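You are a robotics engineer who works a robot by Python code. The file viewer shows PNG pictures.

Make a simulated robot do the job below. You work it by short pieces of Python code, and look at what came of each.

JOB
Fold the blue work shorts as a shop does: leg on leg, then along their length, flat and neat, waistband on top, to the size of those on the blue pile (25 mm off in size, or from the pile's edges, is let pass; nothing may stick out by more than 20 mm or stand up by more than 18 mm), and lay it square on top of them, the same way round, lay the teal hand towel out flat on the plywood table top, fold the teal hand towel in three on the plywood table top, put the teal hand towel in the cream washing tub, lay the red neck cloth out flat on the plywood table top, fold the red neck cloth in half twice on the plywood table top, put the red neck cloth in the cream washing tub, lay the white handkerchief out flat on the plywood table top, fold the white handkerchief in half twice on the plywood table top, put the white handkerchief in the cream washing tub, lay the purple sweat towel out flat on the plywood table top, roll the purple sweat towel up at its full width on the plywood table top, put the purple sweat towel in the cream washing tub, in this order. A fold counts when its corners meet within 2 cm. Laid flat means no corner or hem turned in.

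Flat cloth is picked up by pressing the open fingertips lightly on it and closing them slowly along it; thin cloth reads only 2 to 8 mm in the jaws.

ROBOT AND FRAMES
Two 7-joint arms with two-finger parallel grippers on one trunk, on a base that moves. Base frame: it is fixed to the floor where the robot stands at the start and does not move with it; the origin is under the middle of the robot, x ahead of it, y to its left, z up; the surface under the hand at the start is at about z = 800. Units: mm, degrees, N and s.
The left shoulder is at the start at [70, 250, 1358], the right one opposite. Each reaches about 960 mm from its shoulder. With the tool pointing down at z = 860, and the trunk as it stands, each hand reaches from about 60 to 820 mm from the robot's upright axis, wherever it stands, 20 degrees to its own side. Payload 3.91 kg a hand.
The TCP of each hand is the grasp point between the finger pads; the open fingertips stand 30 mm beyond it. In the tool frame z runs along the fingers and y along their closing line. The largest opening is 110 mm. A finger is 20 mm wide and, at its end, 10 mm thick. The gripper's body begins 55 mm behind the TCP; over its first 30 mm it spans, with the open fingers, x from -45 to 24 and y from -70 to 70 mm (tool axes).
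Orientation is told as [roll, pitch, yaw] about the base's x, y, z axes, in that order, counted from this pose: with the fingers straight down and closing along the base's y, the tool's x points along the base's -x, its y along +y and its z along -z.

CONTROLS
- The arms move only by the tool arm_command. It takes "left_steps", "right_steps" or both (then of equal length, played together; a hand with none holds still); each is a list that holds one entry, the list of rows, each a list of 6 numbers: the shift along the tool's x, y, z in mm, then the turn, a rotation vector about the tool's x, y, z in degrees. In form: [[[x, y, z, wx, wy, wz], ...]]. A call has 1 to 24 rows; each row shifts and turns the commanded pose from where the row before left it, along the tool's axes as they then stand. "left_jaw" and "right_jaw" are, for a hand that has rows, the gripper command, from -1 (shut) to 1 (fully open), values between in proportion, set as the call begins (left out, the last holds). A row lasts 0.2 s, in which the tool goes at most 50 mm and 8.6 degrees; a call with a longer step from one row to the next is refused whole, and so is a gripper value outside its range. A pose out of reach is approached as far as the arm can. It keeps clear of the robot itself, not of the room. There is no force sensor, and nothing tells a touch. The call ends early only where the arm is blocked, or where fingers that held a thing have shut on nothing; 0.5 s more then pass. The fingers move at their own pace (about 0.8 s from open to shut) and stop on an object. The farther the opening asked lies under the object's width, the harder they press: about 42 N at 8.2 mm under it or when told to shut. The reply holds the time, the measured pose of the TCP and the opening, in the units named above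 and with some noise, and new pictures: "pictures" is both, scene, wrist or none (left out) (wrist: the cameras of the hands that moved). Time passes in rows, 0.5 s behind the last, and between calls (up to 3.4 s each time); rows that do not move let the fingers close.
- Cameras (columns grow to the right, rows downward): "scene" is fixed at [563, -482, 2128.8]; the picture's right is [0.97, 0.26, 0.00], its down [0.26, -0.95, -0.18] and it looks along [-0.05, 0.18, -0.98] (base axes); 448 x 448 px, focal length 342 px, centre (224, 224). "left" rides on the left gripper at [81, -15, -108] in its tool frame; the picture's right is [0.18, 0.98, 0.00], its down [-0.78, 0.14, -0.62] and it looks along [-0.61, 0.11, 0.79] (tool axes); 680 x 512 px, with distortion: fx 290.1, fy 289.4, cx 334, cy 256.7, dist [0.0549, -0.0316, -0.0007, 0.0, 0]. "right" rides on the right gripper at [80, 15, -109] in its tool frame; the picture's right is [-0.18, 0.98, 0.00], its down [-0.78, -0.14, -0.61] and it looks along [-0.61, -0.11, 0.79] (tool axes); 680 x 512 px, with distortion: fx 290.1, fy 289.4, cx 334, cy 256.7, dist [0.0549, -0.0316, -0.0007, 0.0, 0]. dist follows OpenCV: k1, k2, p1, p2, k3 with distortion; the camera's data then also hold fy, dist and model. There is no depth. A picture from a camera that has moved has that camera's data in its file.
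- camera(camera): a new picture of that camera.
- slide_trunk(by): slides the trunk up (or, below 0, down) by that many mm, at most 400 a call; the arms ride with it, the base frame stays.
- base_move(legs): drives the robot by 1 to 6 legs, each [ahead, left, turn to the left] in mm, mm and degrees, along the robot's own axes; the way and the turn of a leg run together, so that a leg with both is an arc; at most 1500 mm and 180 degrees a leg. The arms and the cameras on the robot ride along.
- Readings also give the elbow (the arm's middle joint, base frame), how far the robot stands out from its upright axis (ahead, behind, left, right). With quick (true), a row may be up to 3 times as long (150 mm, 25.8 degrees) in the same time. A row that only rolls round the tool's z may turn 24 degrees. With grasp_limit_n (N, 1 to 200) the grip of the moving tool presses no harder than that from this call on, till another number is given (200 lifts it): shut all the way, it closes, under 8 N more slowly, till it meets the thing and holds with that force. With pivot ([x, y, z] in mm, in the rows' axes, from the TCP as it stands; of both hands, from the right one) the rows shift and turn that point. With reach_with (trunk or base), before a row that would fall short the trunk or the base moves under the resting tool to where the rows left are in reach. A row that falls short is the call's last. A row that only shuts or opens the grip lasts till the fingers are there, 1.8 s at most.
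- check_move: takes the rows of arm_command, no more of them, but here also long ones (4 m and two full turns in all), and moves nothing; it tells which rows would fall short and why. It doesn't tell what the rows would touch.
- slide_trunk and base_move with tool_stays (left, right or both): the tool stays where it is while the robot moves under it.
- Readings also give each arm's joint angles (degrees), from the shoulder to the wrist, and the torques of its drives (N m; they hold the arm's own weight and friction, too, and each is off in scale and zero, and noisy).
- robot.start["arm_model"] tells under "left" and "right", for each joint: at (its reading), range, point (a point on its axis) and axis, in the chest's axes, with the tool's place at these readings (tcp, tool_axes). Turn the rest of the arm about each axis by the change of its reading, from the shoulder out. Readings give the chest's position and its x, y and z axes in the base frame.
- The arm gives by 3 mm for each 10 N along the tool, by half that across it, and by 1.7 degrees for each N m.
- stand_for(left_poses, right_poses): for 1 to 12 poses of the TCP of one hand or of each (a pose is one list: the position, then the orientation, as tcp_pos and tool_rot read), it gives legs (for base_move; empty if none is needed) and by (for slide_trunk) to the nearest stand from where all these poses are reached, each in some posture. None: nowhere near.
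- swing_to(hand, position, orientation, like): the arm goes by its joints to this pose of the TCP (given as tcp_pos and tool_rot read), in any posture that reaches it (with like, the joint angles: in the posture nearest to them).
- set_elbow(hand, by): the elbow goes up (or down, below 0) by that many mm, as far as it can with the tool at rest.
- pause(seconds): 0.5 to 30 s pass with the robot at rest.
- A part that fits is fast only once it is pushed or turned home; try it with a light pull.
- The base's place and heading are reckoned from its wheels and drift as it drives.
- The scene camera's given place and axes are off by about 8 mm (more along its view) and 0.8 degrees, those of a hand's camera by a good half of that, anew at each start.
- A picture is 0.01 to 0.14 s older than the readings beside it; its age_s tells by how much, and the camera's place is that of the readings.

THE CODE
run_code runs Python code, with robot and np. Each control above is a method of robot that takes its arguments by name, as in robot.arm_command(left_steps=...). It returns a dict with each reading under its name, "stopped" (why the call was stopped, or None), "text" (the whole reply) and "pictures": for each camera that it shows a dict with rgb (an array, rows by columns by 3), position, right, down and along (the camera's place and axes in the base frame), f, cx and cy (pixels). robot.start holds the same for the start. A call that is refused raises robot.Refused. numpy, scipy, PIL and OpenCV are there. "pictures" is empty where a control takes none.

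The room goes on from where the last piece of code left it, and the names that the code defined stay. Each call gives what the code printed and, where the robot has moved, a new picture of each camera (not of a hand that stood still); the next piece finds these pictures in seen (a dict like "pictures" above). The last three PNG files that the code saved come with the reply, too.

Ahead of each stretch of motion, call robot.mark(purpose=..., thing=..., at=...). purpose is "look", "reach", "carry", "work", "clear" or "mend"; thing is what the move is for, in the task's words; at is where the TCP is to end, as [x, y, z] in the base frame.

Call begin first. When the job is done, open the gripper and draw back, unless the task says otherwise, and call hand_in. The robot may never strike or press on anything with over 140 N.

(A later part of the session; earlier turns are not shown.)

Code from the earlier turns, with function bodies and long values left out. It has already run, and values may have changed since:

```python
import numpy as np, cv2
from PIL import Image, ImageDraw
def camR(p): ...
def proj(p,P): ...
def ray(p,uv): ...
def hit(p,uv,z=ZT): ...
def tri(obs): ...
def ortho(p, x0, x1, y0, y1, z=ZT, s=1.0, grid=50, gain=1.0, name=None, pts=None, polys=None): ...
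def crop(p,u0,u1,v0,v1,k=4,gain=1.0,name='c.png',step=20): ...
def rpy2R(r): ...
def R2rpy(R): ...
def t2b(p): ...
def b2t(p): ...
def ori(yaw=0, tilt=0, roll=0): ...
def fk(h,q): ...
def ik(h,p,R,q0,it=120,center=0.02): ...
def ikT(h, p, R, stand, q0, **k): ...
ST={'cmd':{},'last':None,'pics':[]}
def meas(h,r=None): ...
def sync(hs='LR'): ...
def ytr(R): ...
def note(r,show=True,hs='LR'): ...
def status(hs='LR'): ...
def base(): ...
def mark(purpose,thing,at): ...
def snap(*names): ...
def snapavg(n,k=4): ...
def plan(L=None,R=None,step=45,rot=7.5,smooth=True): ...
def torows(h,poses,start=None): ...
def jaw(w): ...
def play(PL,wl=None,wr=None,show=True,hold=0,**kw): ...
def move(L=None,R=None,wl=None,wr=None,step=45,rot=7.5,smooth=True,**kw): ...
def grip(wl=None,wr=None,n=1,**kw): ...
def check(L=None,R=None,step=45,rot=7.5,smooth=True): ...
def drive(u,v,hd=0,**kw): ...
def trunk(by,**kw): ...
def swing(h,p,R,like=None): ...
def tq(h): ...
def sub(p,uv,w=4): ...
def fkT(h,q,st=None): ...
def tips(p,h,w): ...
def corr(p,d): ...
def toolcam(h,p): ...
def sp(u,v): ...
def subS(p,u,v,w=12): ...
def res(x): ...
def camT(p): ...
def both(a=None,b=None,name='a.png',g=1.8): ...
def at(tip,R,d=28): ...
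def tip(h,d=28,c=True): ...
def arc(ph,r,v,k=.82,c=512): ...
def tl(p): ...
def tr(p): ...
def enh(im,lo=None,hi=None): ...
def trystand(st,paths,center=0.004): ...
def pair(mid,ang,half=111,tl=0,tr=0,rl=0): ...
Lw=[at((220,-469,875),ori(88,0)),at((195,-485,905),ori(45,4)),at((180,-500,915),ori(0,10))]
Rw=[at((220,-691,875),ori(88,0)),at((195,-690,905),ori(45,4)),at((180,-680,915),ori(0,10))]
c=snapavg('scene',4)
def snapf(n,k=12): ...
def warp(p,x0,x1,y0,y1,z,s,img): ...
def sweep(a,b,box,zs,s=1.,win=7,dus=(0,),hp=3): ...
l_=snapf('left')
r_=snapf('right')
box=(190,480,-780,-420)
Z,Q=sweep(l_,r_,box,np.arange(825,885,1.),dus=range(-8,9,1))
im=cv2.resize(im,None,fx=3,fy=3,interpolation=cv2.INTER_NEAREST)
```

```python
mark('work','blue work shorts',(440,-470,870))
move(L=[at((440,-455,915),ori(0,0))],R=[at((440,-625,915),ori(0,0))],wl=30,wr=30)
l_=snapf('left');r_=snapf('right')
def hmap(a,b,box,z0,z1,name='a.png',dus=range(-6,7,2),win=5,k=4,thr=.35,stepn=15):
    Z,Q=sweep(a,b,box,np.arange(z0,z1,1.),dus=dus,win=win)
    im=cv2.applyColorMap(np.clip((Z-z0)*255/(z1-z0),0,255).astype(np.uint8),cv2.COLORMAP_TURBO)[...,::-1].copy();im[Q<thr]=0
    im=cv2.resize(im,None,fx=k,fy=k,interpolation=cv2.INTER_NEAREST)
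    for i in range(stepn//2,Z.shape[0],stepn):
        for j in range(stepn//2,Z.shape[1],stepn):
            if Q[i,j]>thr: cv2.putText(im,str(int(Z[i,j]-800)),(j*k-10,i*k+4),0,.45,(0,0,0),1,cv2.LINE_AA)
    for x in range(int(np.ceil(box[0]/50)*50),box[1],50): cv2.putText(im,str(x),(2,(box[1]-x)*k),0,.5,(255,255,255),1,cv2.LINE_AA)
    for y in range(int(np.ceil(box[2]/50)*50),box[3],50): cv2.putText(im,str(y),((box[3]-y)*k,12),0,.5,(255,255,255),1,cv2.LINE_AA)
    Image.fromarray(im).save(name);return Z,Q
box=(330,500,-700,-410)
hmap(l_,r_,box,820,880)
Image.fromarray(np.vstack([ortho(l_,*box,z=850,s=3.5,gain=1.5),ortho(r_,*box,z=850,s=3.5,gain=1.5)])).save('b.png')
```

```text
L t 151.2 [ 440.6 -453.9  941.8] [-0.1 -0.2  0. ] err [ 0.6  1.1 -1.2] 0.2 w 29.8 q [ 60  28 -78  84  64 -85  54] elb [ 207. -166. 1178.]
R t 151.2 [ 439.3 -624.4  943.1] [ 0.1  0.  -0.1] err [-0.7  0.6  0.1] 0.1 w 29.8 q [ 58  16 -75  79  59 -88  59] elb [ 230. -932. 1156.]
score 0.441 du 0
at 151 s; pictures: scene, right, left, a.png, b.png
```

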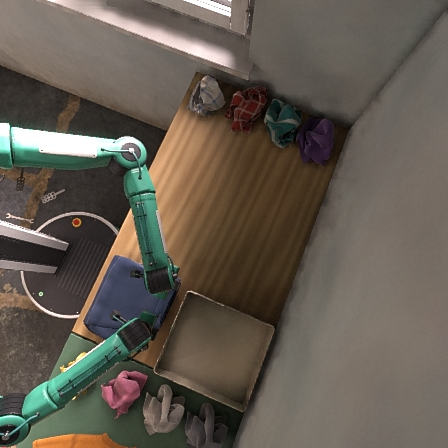

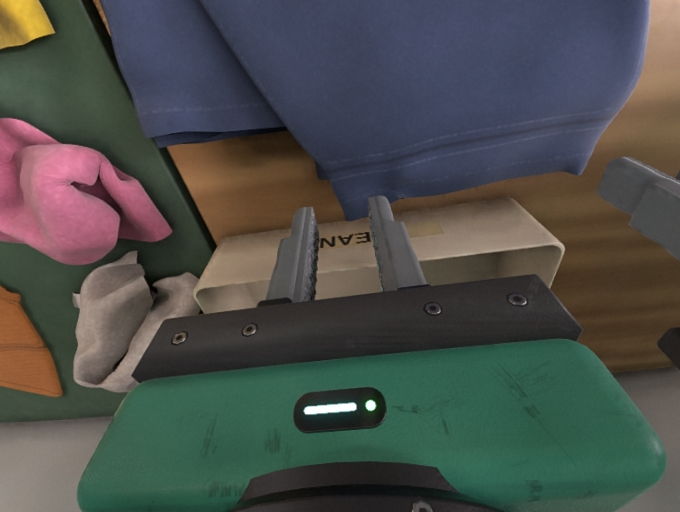

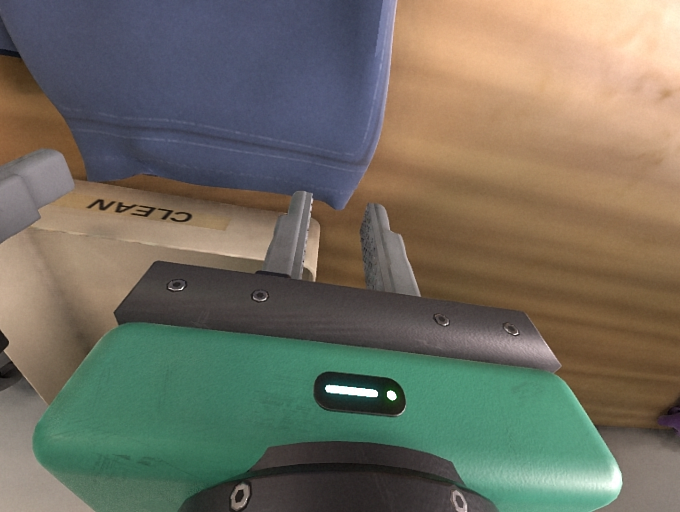

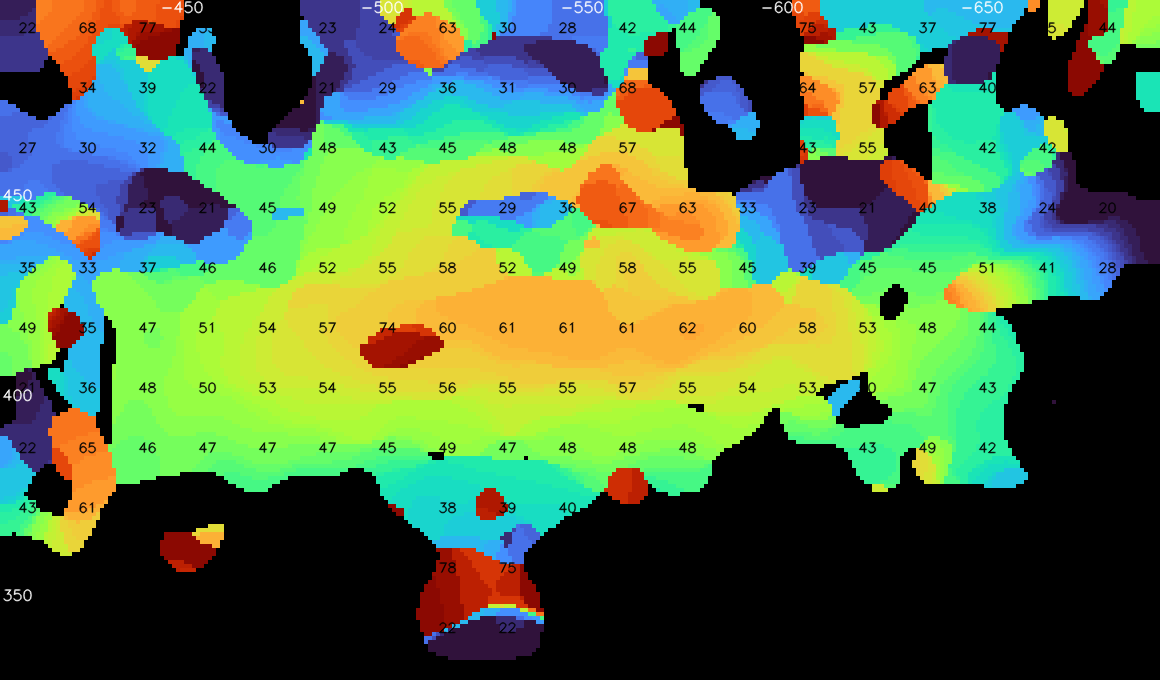

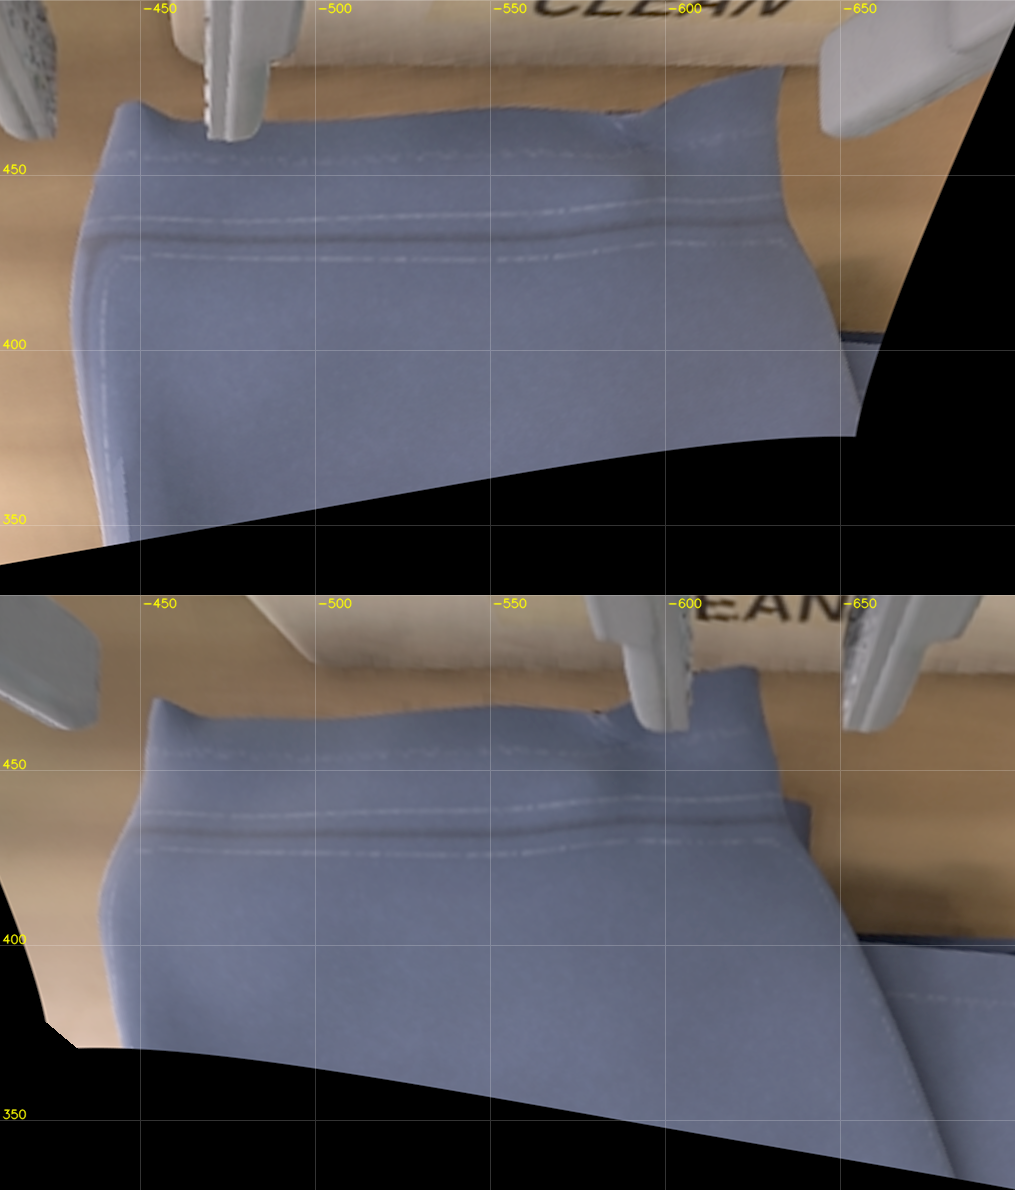

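```python
mark('look','blue work shorts',(420,-660,905))
Lw=[at((430,-420,915),ori(-45,15)),at((425,-395,860),ori(-90,48))];Rw=[at((425,-640,915),ori(45,20)),at((418,-632,888),ori(90,50))]
check(L=Lw,R=Rw,rot=8.4)
move(L=Lw,R=Rw,rot=8.4,wl=100,wr=100)
l_=snapf('left',6);r_=snapf('right',6)
crop(l_,120,560,100,300,k=3,gain=1.6,name='a.png');crop(r_,160,500,60,280,k=4,gain=1.8,name='b.png');
```

```text
13 rows: every row is in reach
L t 154.9 [ 425.1 -373.5  878.4] [-90.   48.3   0.2] err [ 0.1  0.7 -0.3] 0.4 w 99.8 q [ 43  43 -66  74 112 -56 -86] elb [ 107.  -83. 1136.]
R t 154.9 [ 417.4 -652.8  905.7] [90.1 49.8  0.2] err [-0.6  0.6 -0.3] 0.3 w 99.8 q [ 47  33 -72  80 103 -48 -68] elb [  152. -1043.  1124.]
at 155 s; pictures: scene, right, left, a.png, b.png
```

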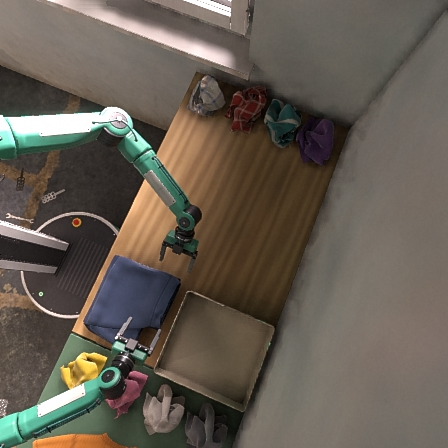

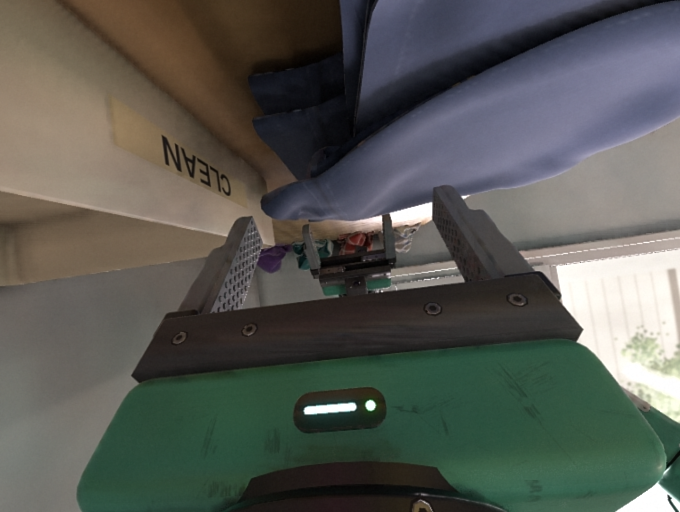

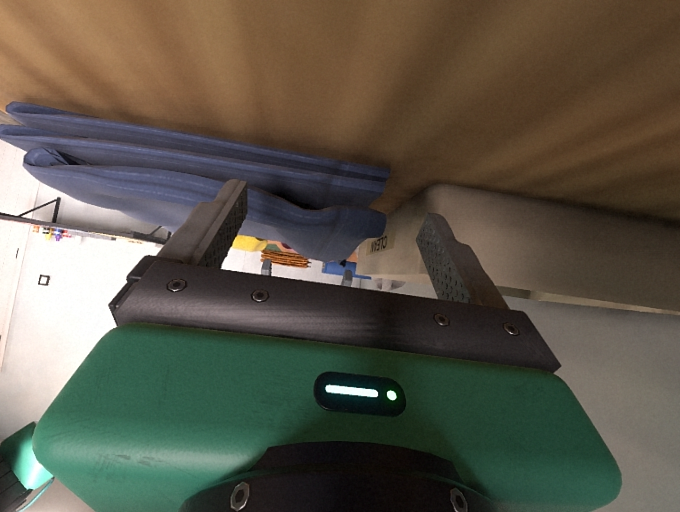

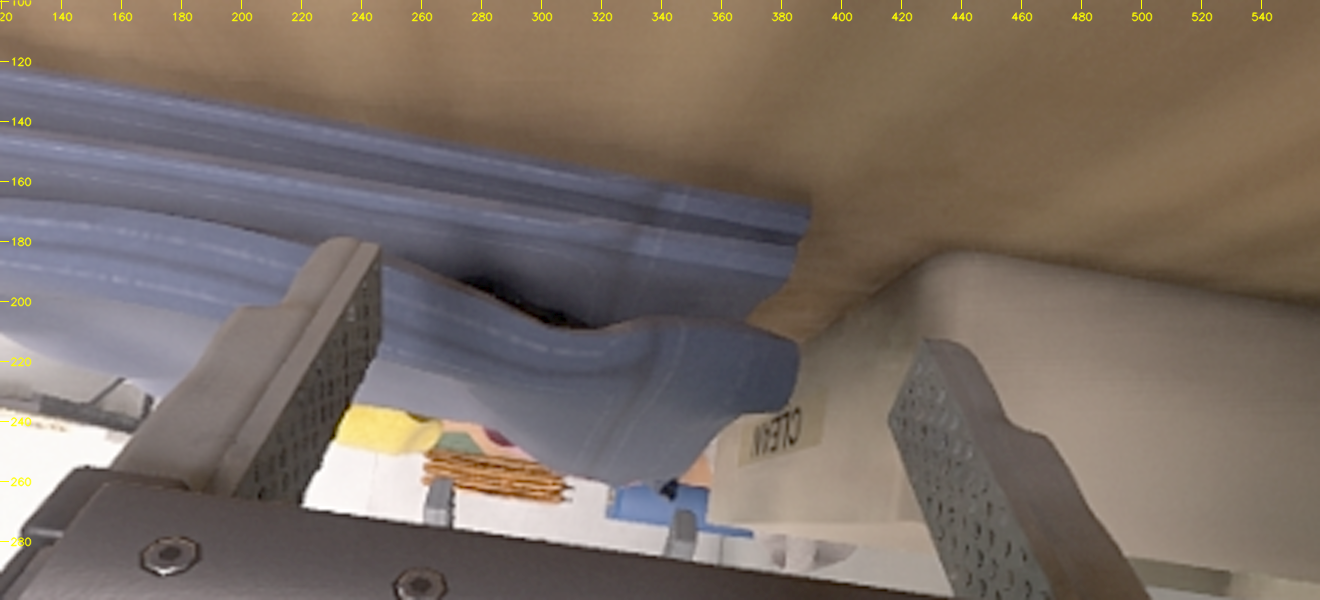

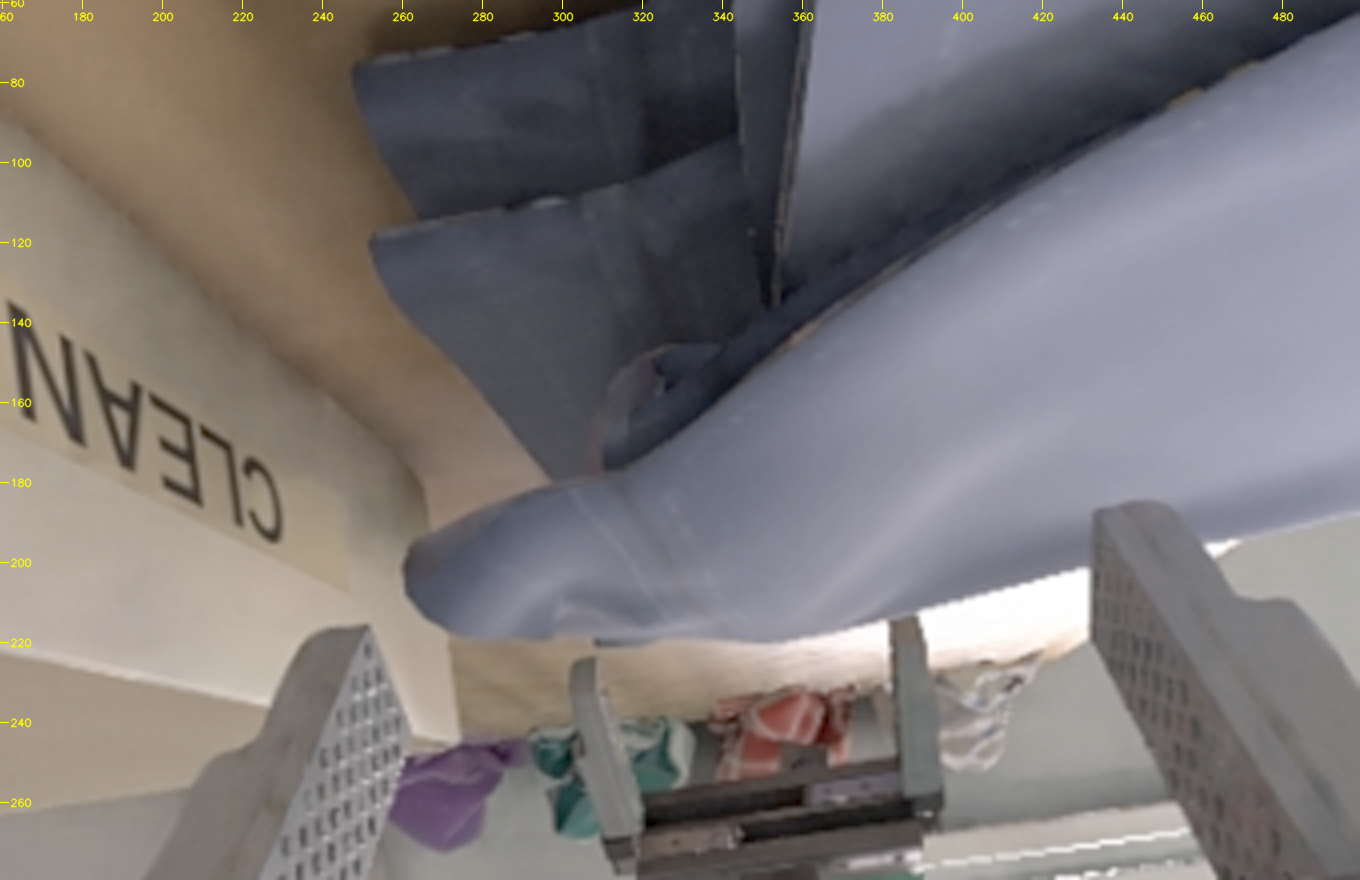

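```python
mark('mend','blue work shorts',(225,-470,872))
Lw=[at((330,-440,915),ori(-90,22)),at((228,-472,880),ori(-90,3,0))];Rw=[at((330,-660,920),ori(90,22)),at((228,-688,880),ori(90,3,0))]
check(L=Lw,R=Rw,rot=8.4)
move(L=Lw,R=Rw,rot=8.4,wl=58,wr=58)
l_=snapf('left',6);r_=snapf('right',6)
Image.fromarray(np.hstack([ortho(l_,160,320,-560,-410,z=845,s=4,gain=1.3,grid=10),ortho(r_,160,320,-760,-610,z=843,s=4,gain=1.3,grid=10)])).save('a.png')
```

```text
6 rows: every row is in reach
L t 156.7 [ 228.9 -469.8  908.1] [-89.7   3.1   0.2] err [0.9 0.7 0.1] 0.4 w 57.6 q [ 54  39 -92 117  53 -79  -9] elb [ 152. -102. 1165.]
R t 156.7 [ 227.8 -689.2  907.6] [89.9  3.  -0.1] err [-0.2  0.3 -0.4] 0.1 w 58.2 q [ 58  36 -97 116  55 -77  -4] elb [  178. -1059.  1175.]
at 157 s; pictures: scene, right, left, a.png
```

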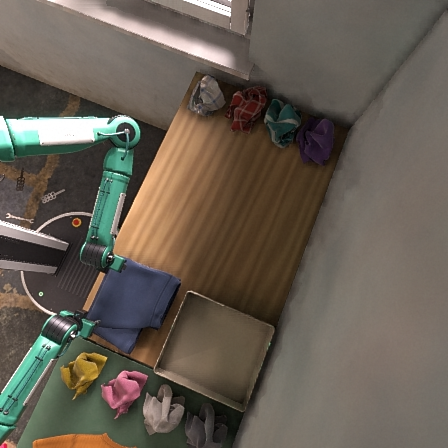

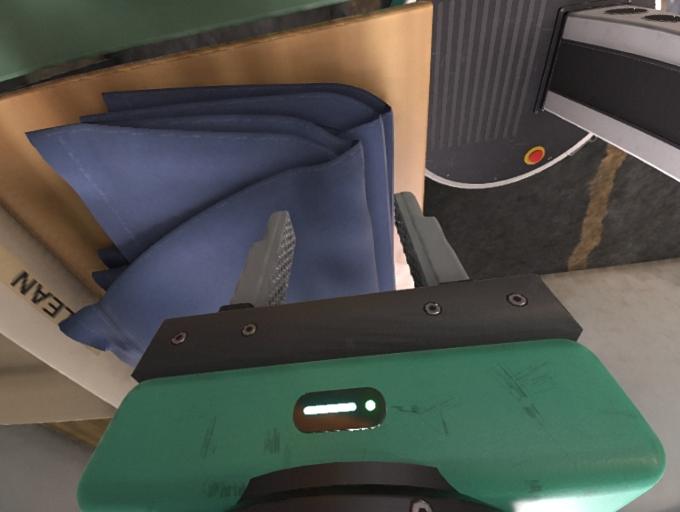

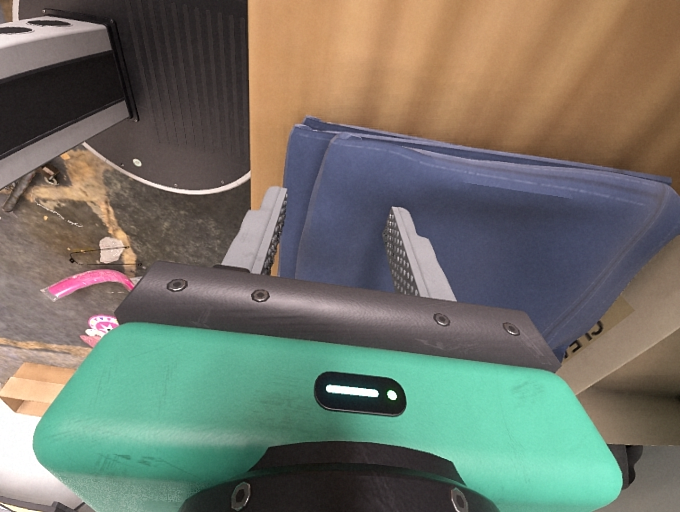

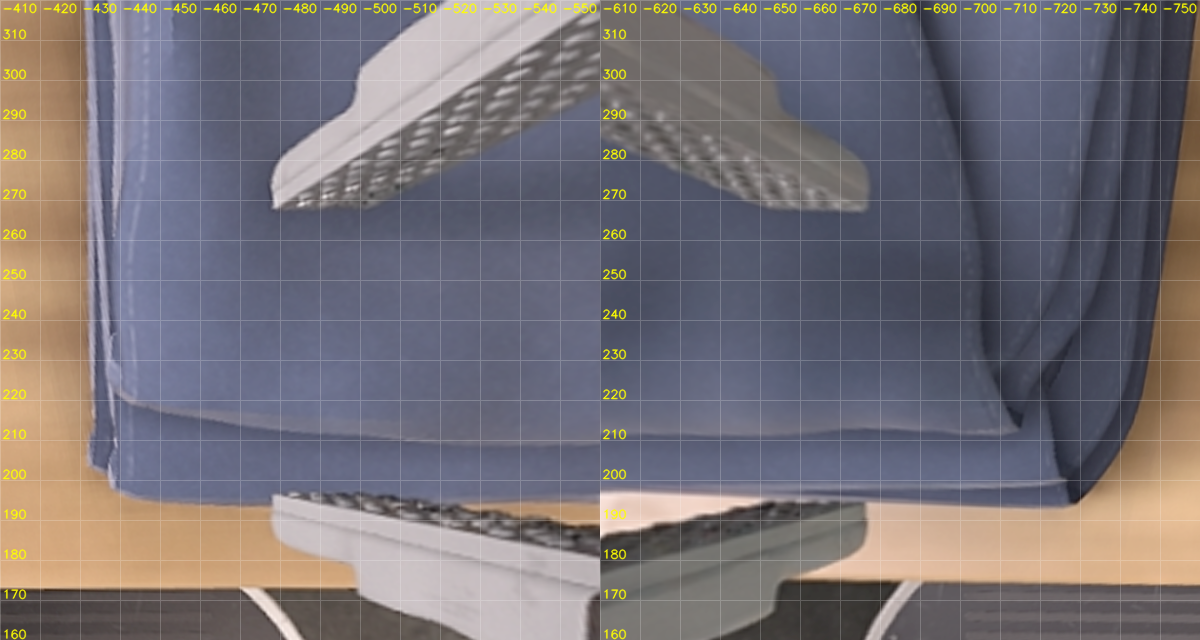

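```python
move(L=[at((237,-471,858),ori(-90,3,4)),at((237,-471,839),ori(-90,3,4))],R=[at((236,-686,858),ori(90,3,-4)),at((236,-686,837.5),ori(90,3,-4))],step=[20,8])
both(name='a.png')
pL,RL=ST['cmd']['L'];pR,RR=ST['cmd']['R']
play({'L':[(pL+[7*k,0,.5*k],RL) for k in(1,2,3)],'R':[(pR+[7*k,0,.5*k],RR) for k in(1,2,3)]},wl=0,wr=0,hold=3,grasp_limit_n=40)
both(name='b.png')
```

```text
L t 158.0 [ 235.1 -468.9  869.4] [-89.8   2.9   4.2] err [0.1 0.6 2.5] 0.3 w 57.6 q [ 51  38 -94 114  46 -75  -8] elb [ 144. -108. 1148.]
R t 158.0 [ 233.3 -686.8  867.9] [90.   3.2 -4.3] err [-0.7  0.6  2.5] 0.4 w 58.2 q [ 54  35 -98 112  46 -73  -4] elb [  170. -1052.  1156.]
L t 159.7 [ 254.1 -469.8  871.1] [-90.    3.3   3.8] err [-2.  -0.2  2.7] 0.4 w 10.2 q [ 52  38 -94 111  49 -73 -11] elb [ 153. -111. 1155.]
R t 159.7 [ 253.7 -685.8  870.5] [90.3  3.3 -4.2] err [-1.4  1.7  3.6] 0.5 w 10.9 q [ 56  34 -98 110  49 -72  -6] elb [  178. -1048.  1163.]
at 160 s; pictures: scene, right, left, a.png, b.png
```

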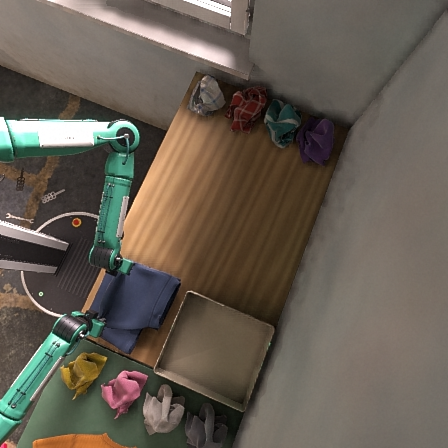

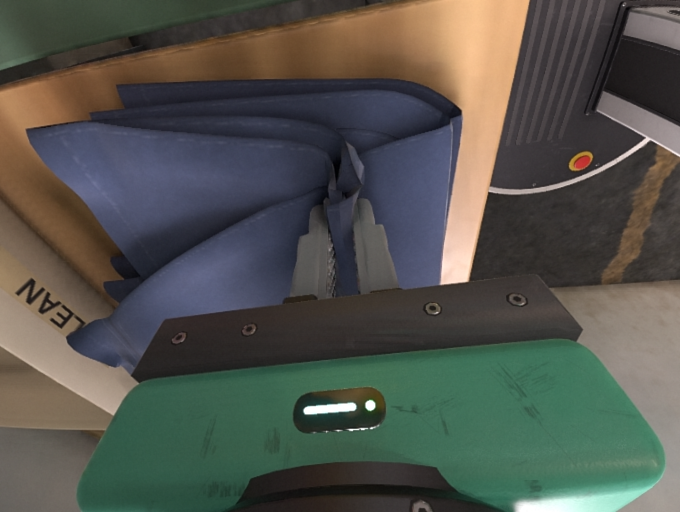

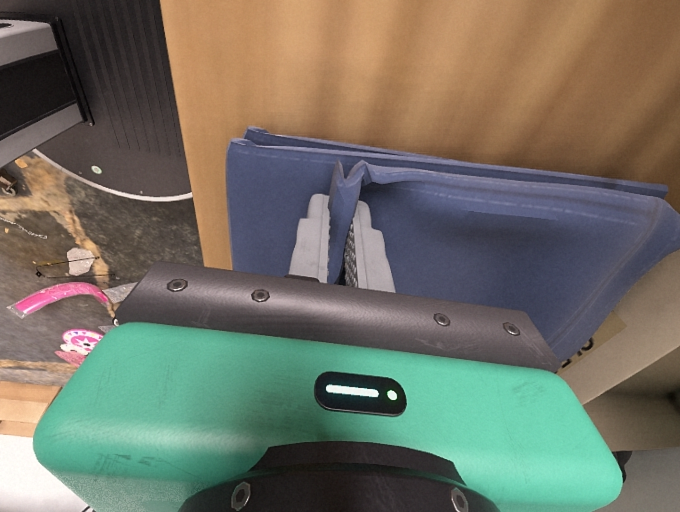

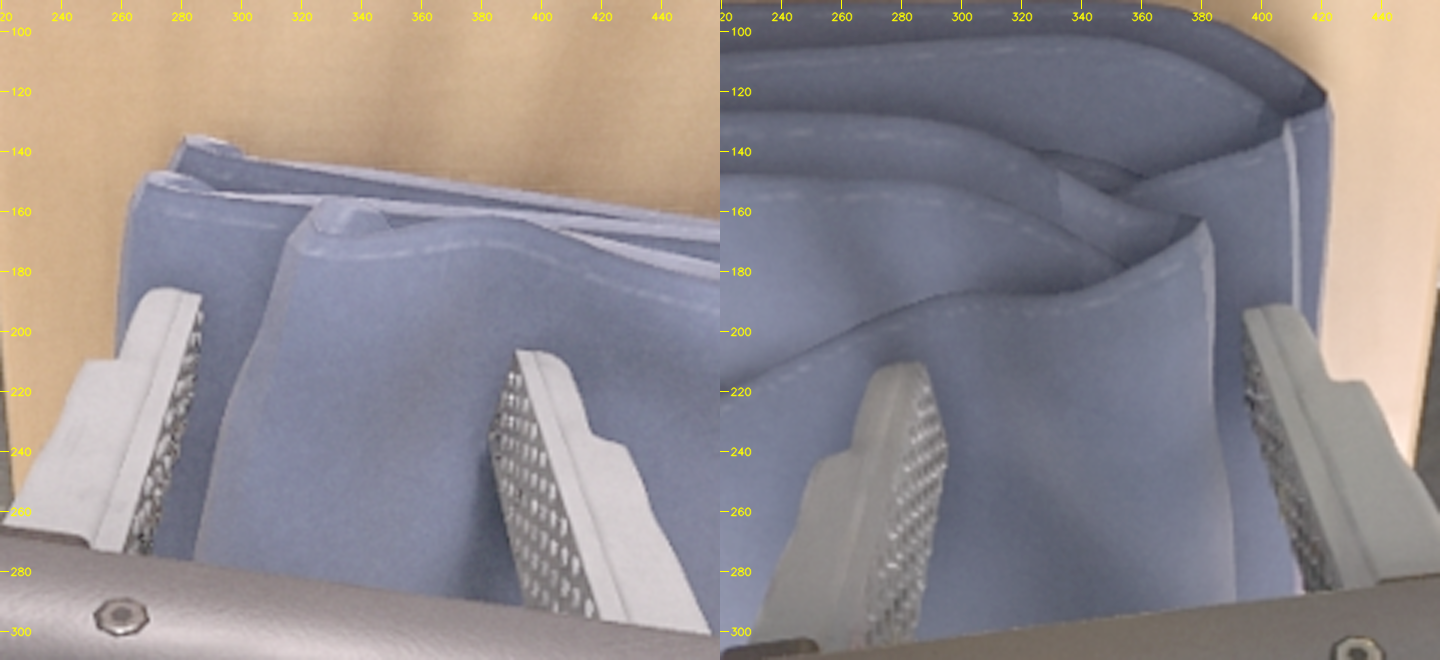

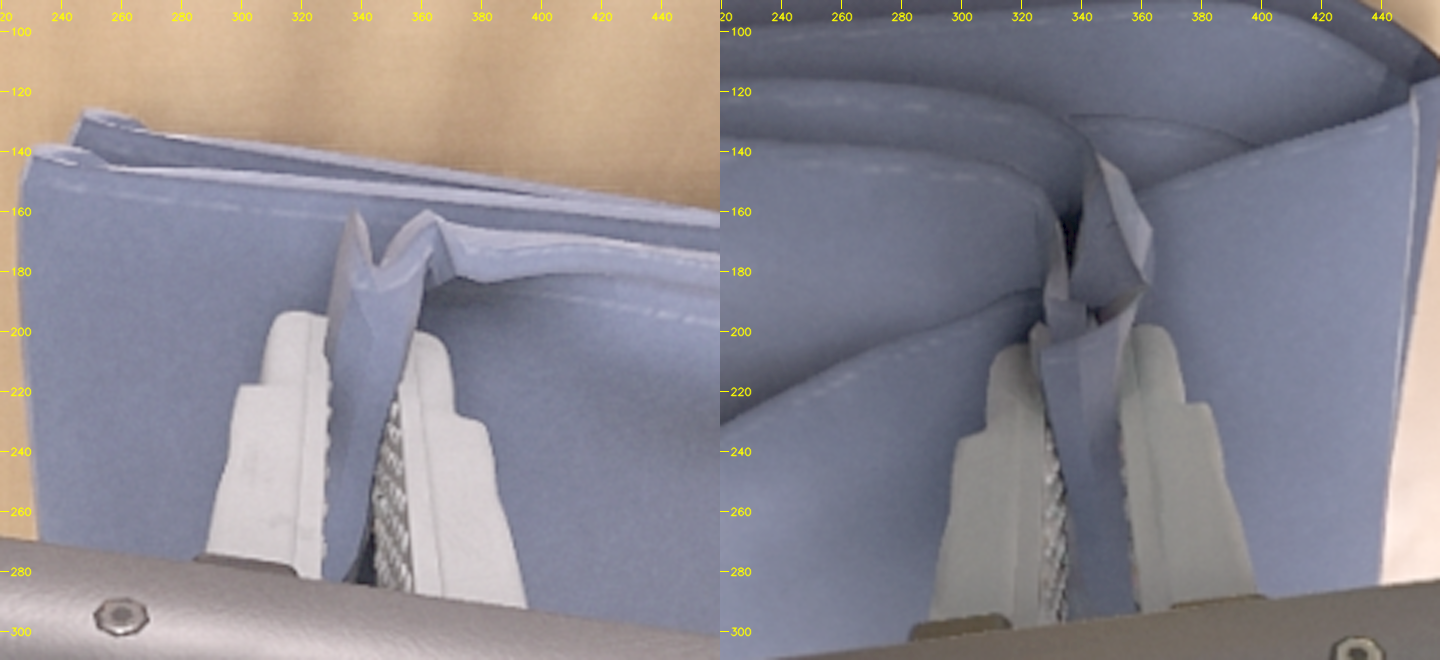

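```python
def pr(u,z,rl,v=-579.5,half=108.5): return at((u,v+half,z),ori(-90,0,rl)),at((u,v-half,z),ori(90,0,-rl))
es=[pr(264,868,3),pr(350,975,18),pr(430,1090,30),pr(455,1155,34),pr(510,1155,36),pr(512,1098,36)]
check(L=[e[0] for e in es],R=[e[1] for e in es])
move(L=[e[0] for e in es],R=[e[1] for e in es],step=[12,30,30,30,18,16])
l_=snapavg('left',2);r_=snapavg('right',2);c=snapavg('scene',3)
ortho(c,300,700,-850,-350,z=880,s=2.5,gain=2,name='b.png');
```

```text
11 rows: every row is in reach
L t 165.0 [ 496.2 -469.9 1120.6] [-89.9   0.1  35.9] err [ 0.6  1.1 -0.1] 0.1 w 9.3 q [ 75  34 -82 104  44 -79 -19] elb [ 224. -133. 1269.]
R t 165.0 [ 495.5 -687.5 1121.2] [ 90.2  -0.  -36. ] err [-0.1  0.5  0.5] 0.2 w 9.9 q [ 79  32 -88 103  45 -78 -15] elb [  241. -1032.  1290.]
at 166 s; pictures: scene, right, left, b.png
```

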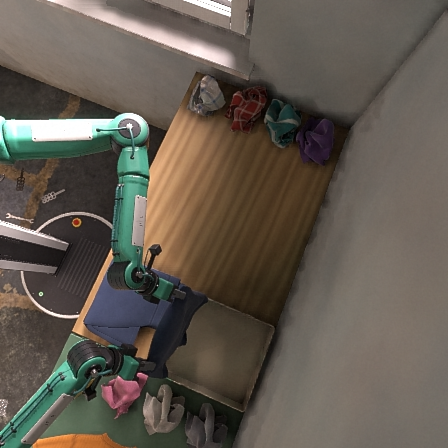

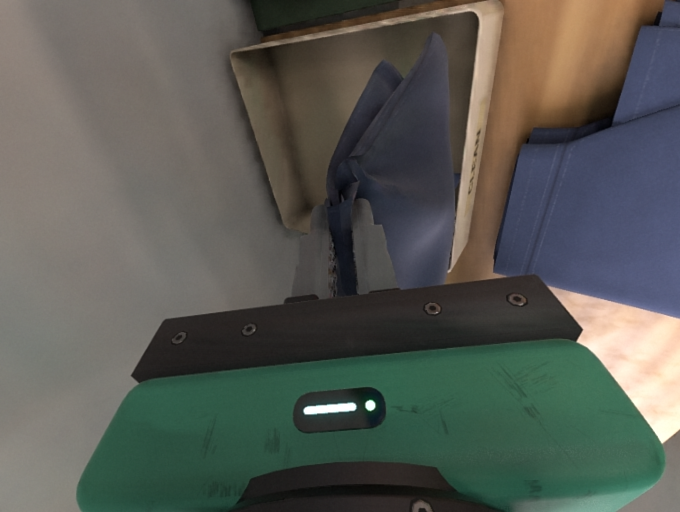

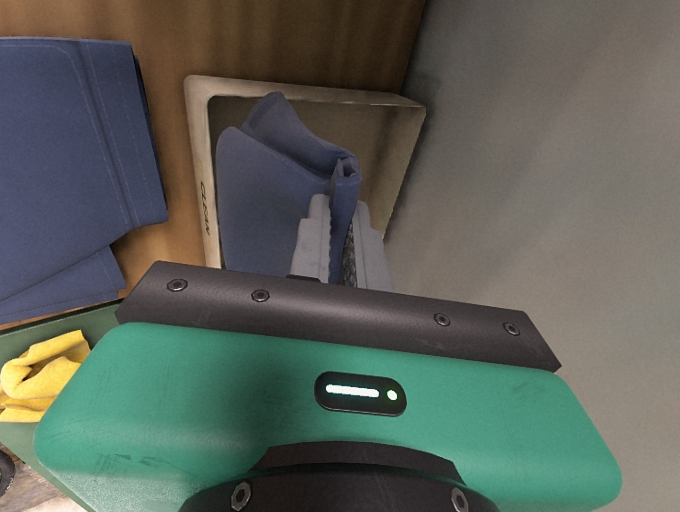

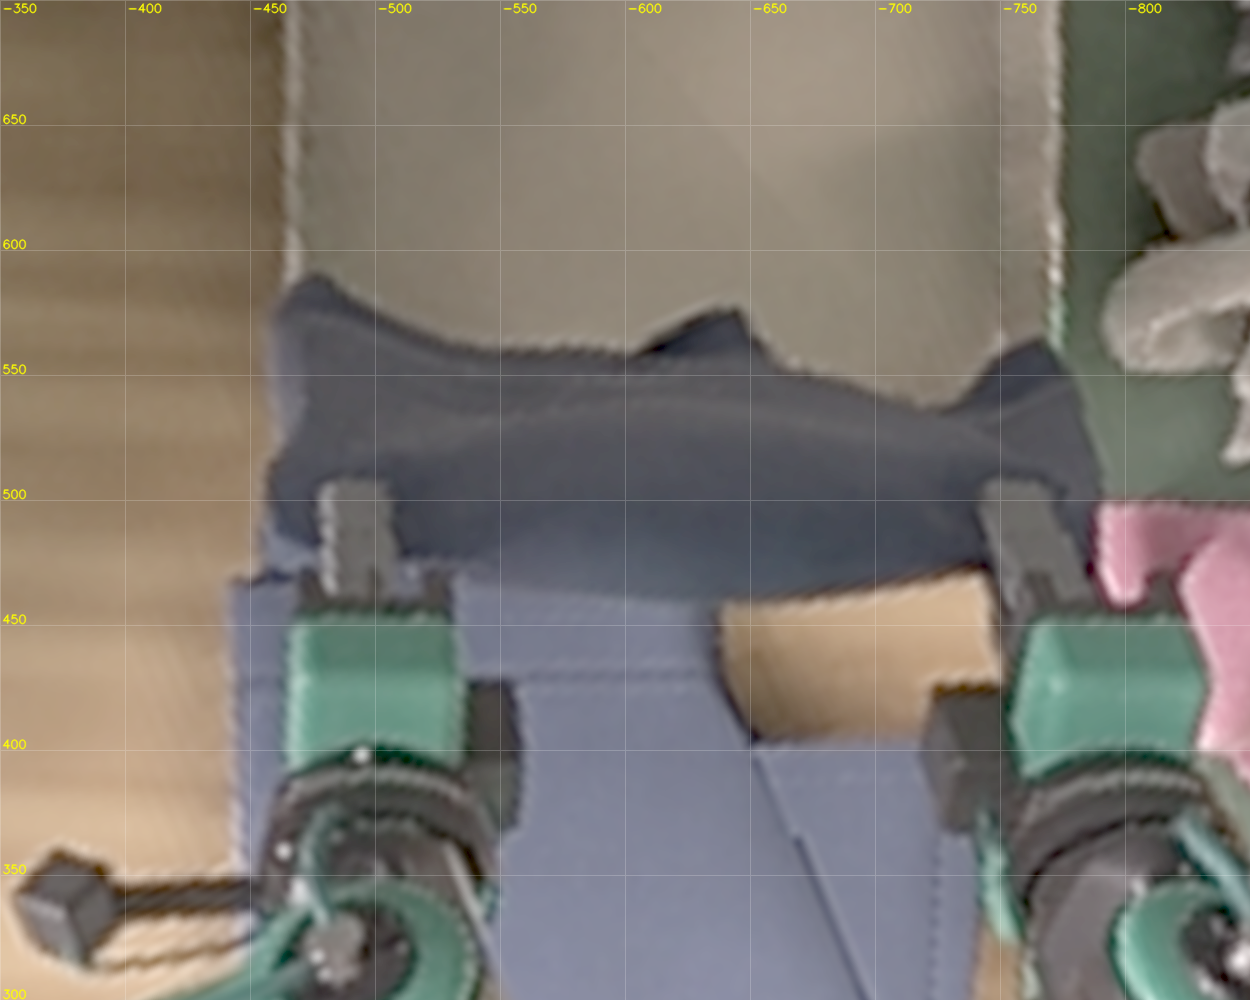

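```python
mark('carry','blue work shorts',(240,-470,875))
es=[pr(472,1072,36),pr(435,1040,36),pr(412,1014,36)]
move(L=[e[0] for e in es],R=[e[1] for e in es],step=[16,16,12])
l_=snapavg('left',2);r_=snapavg('right',2);c=snapavg('scene',3)
ortho(c,300,700,-850,-350,z=880,s=2.5,gain=2,name='b.png');
```

```text
L t 168.0 [ 395.7 -469.8 1036.9] [-90.   0.  36.] err [0.2 1.2 0.2] 0.0 w 9.3 q [ 66  38 -88 117  31 -81  -7] elb [ 192. -111. 1221.]
R t 168.0 [ 394.8 -687.7 1037.4] [ 90.2  -0.  -36.1] err [-0.7  0.3  0.7] 0.2 w 9.9 q [ 70  35 -94 116  32 -81  -2] elb [  216. -1051.  1241.]
at 169 s; pictures: scene, right, left, b.png
```

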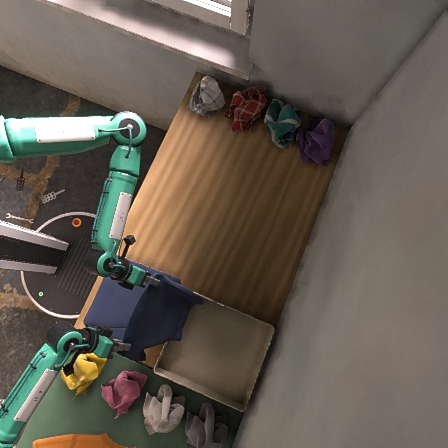

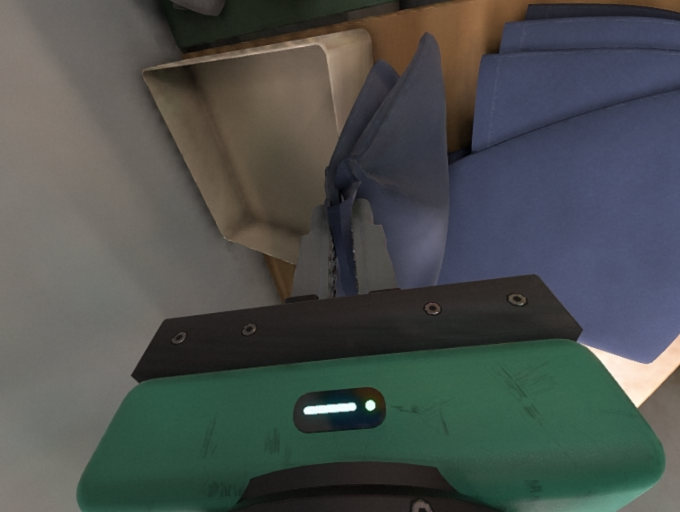

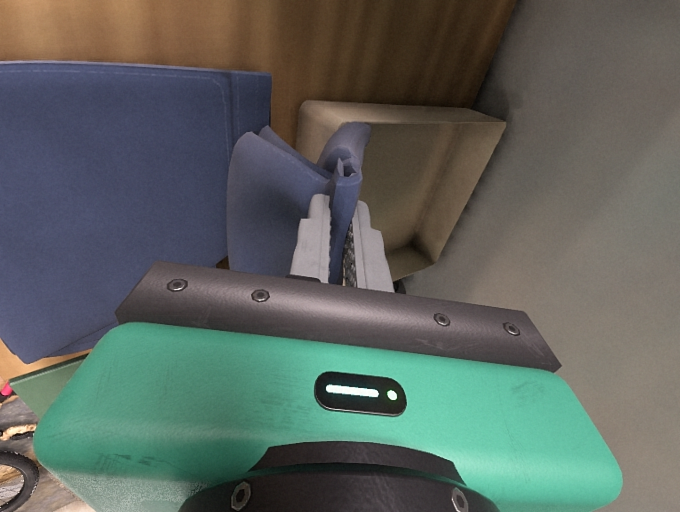

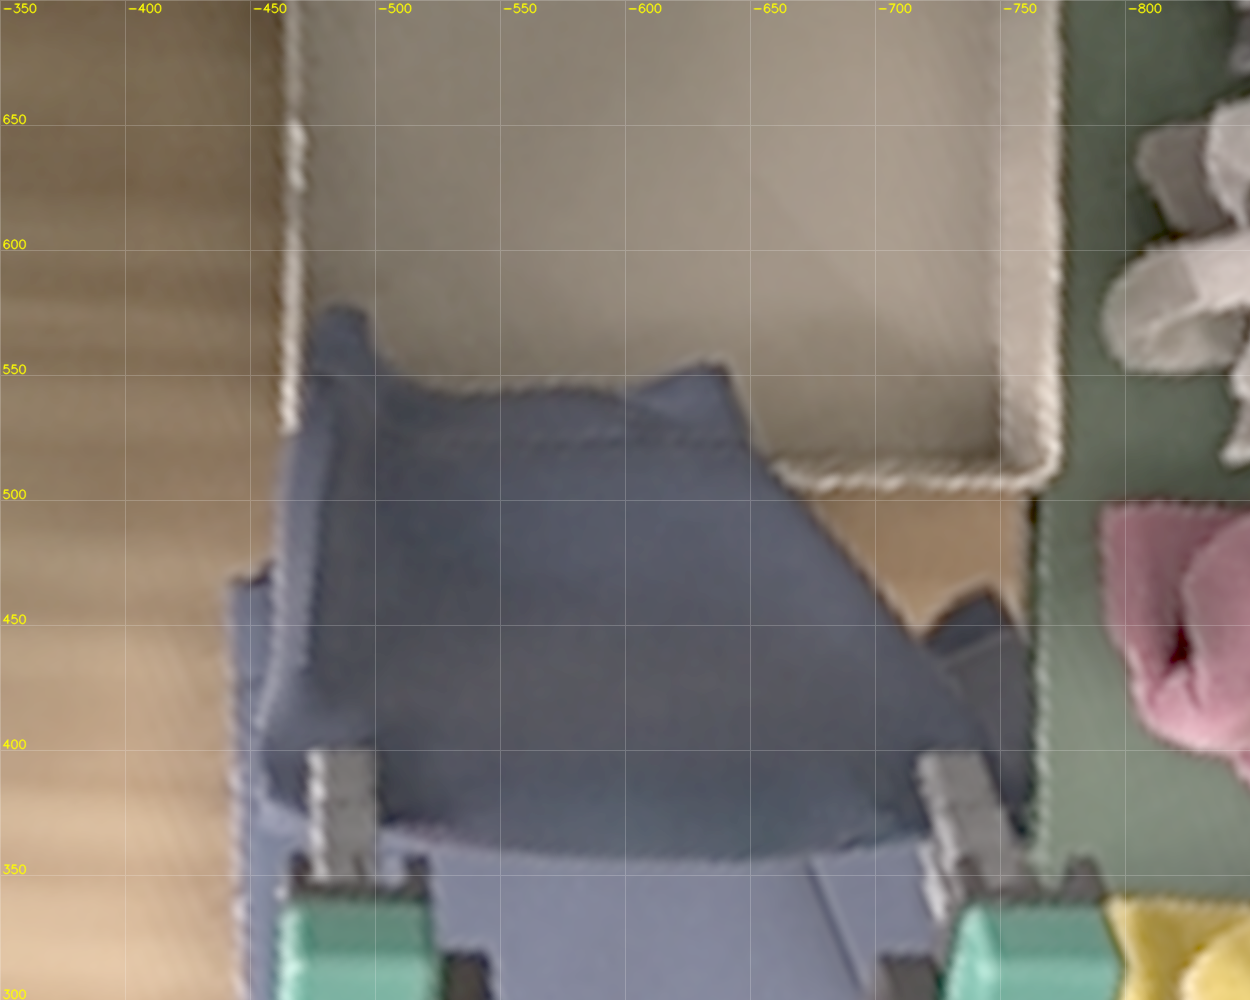

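```python
es=[pr(u,z,r,v=v) for u,z,r,v in[(377,990,34,-578),(344,956,30,-577),(313,920,24,-577),(290,891,18,-577),(275,871,13,-578),(266,862,10,-579)]]
play({'L':[e[0] for e in es],'R':[e[1] for e in es]})
l_=snapavg('left',2);r_=snapavg('right',2);c=snapavg('scene',4)
ortho(c,150,550,-850,-350,z=835,s=2.5,gain=1.8,name='b.png');
```

```text
L t 171.4 [ 261.5 -469.8  889.8] [-89.9   0.3   9.9] err [0.3 0.7 0.2] 0.3 w 9.3 q [ 54  37 -94 114  42 -78  -6] elb [ 157. -113. 1159.]
R t 171.4 [ 260.8 -687.3  889.3] [ 90.2  -0.  -10.1] err [-0.3  0.2 -0.3] 0.2 w 9.9 q [ 58  34 -99 113  43 -77  -2] elb [  185. -1045.  1169.]
at 172 s; pictures: scene, right, left, b.png
```

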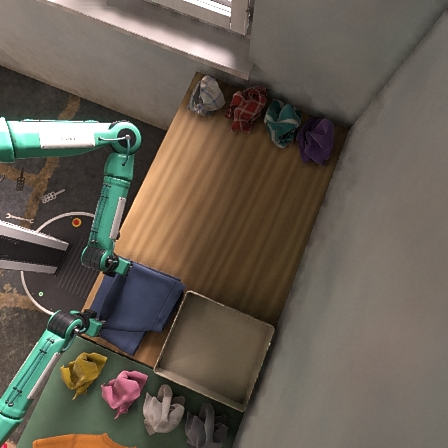

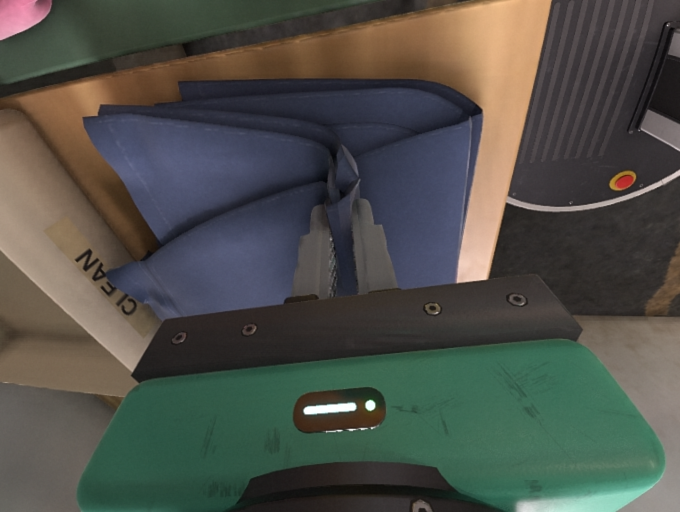

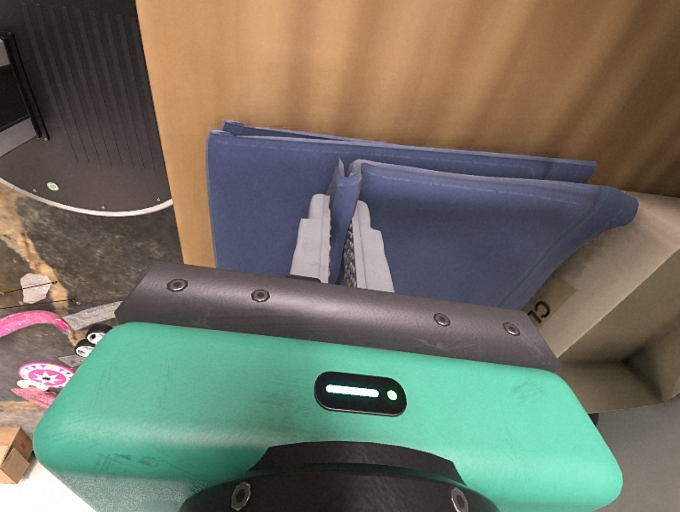

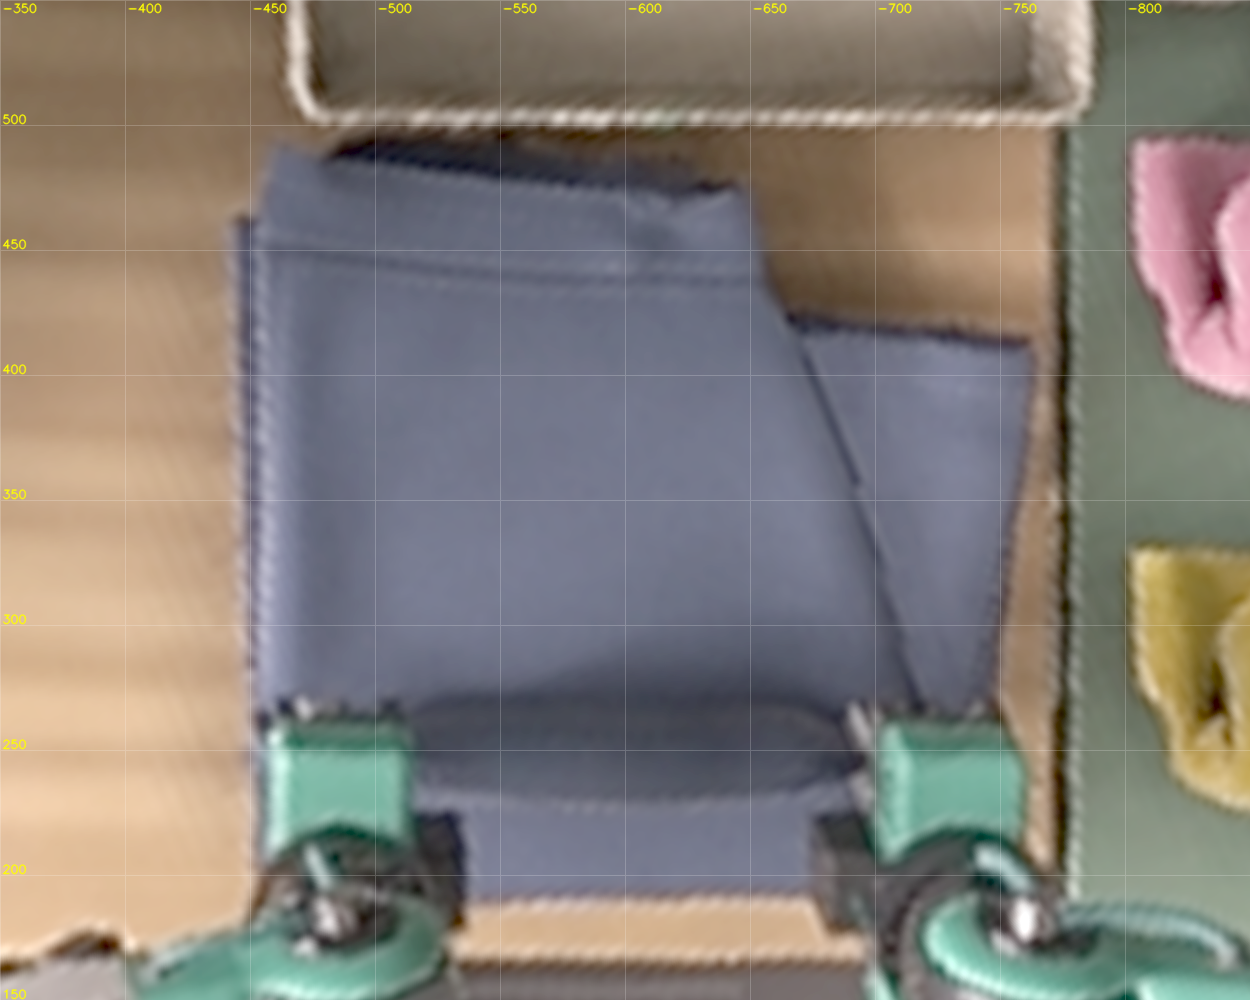

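```python
def pr2(ul,ur,z,rl,v): return at((ul,v+108.5,z),ori(-90,0,rl)),at((ur,v-108.5,z),ori(90,0,-rl))
es=[pr2(252,254,856,7,-577),pr2(241,245,851,4,-576),pr2(236,241,847,1,-576),pr2(236,241,843,0,-576)]
play({'L':[e[0] for e in es],'R':[e[1] for e in es]})
mark('clear','blue work shorts',(215,-470,910))
es=[pr2(236-d,241-d,z,0,-576) for d,z in[(8,844),(16,844),(22,845),(24,850),(26,865),(26,880)]]
play({'L':[e[0] for e in es],'R':[e[1] for e in es]},wl=54,wr=54)
l_=snapavg('left',2);r_=snapavg('right',2);c=snapavg('scene',4)
ortho(c,150,550,-850,-350,z=835,s=2.5,gain=1.8,name='b.png');
```

```text
L t 172.8 [ 237.6 -467.   873.8] [-89.8   0.3   0.4] err [1.6 0.5 2.8] 0.5 w 9.6 q [ 52  37 -94 112  51 -78 -10] elb [ 154. -115. 1153.]
R t 172.8 [ 240.8 -683.3  874.3] [90.1 -0.  -0.2] err [-0.2  1.2  3.3] 0.2 w 10.2 q [ 56  32 -98 110  53 -77  -6] elb [  184. -1038.  1162.]
L t 174.5 [ 211.  -466.6  907.5] [-90.1   0.2   0. ] err [ 1.   0.9 -0.5] 0.2 w 54.1 q [ 54  39 -94 119  52 -82  -6] elb [ 154. -105. 1163.]
R t 174.5 [ 214.8 -684.6  908.2] [90.1  0.1 -0.2] err [-0.2 -0.1  0.2] 0.2 w 53.8 q [ 58  34 -98 118  54 -80  -2] elb [  184. -1048.  1172.]
at 174 s; pictures: scene, right, left, b.png
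```

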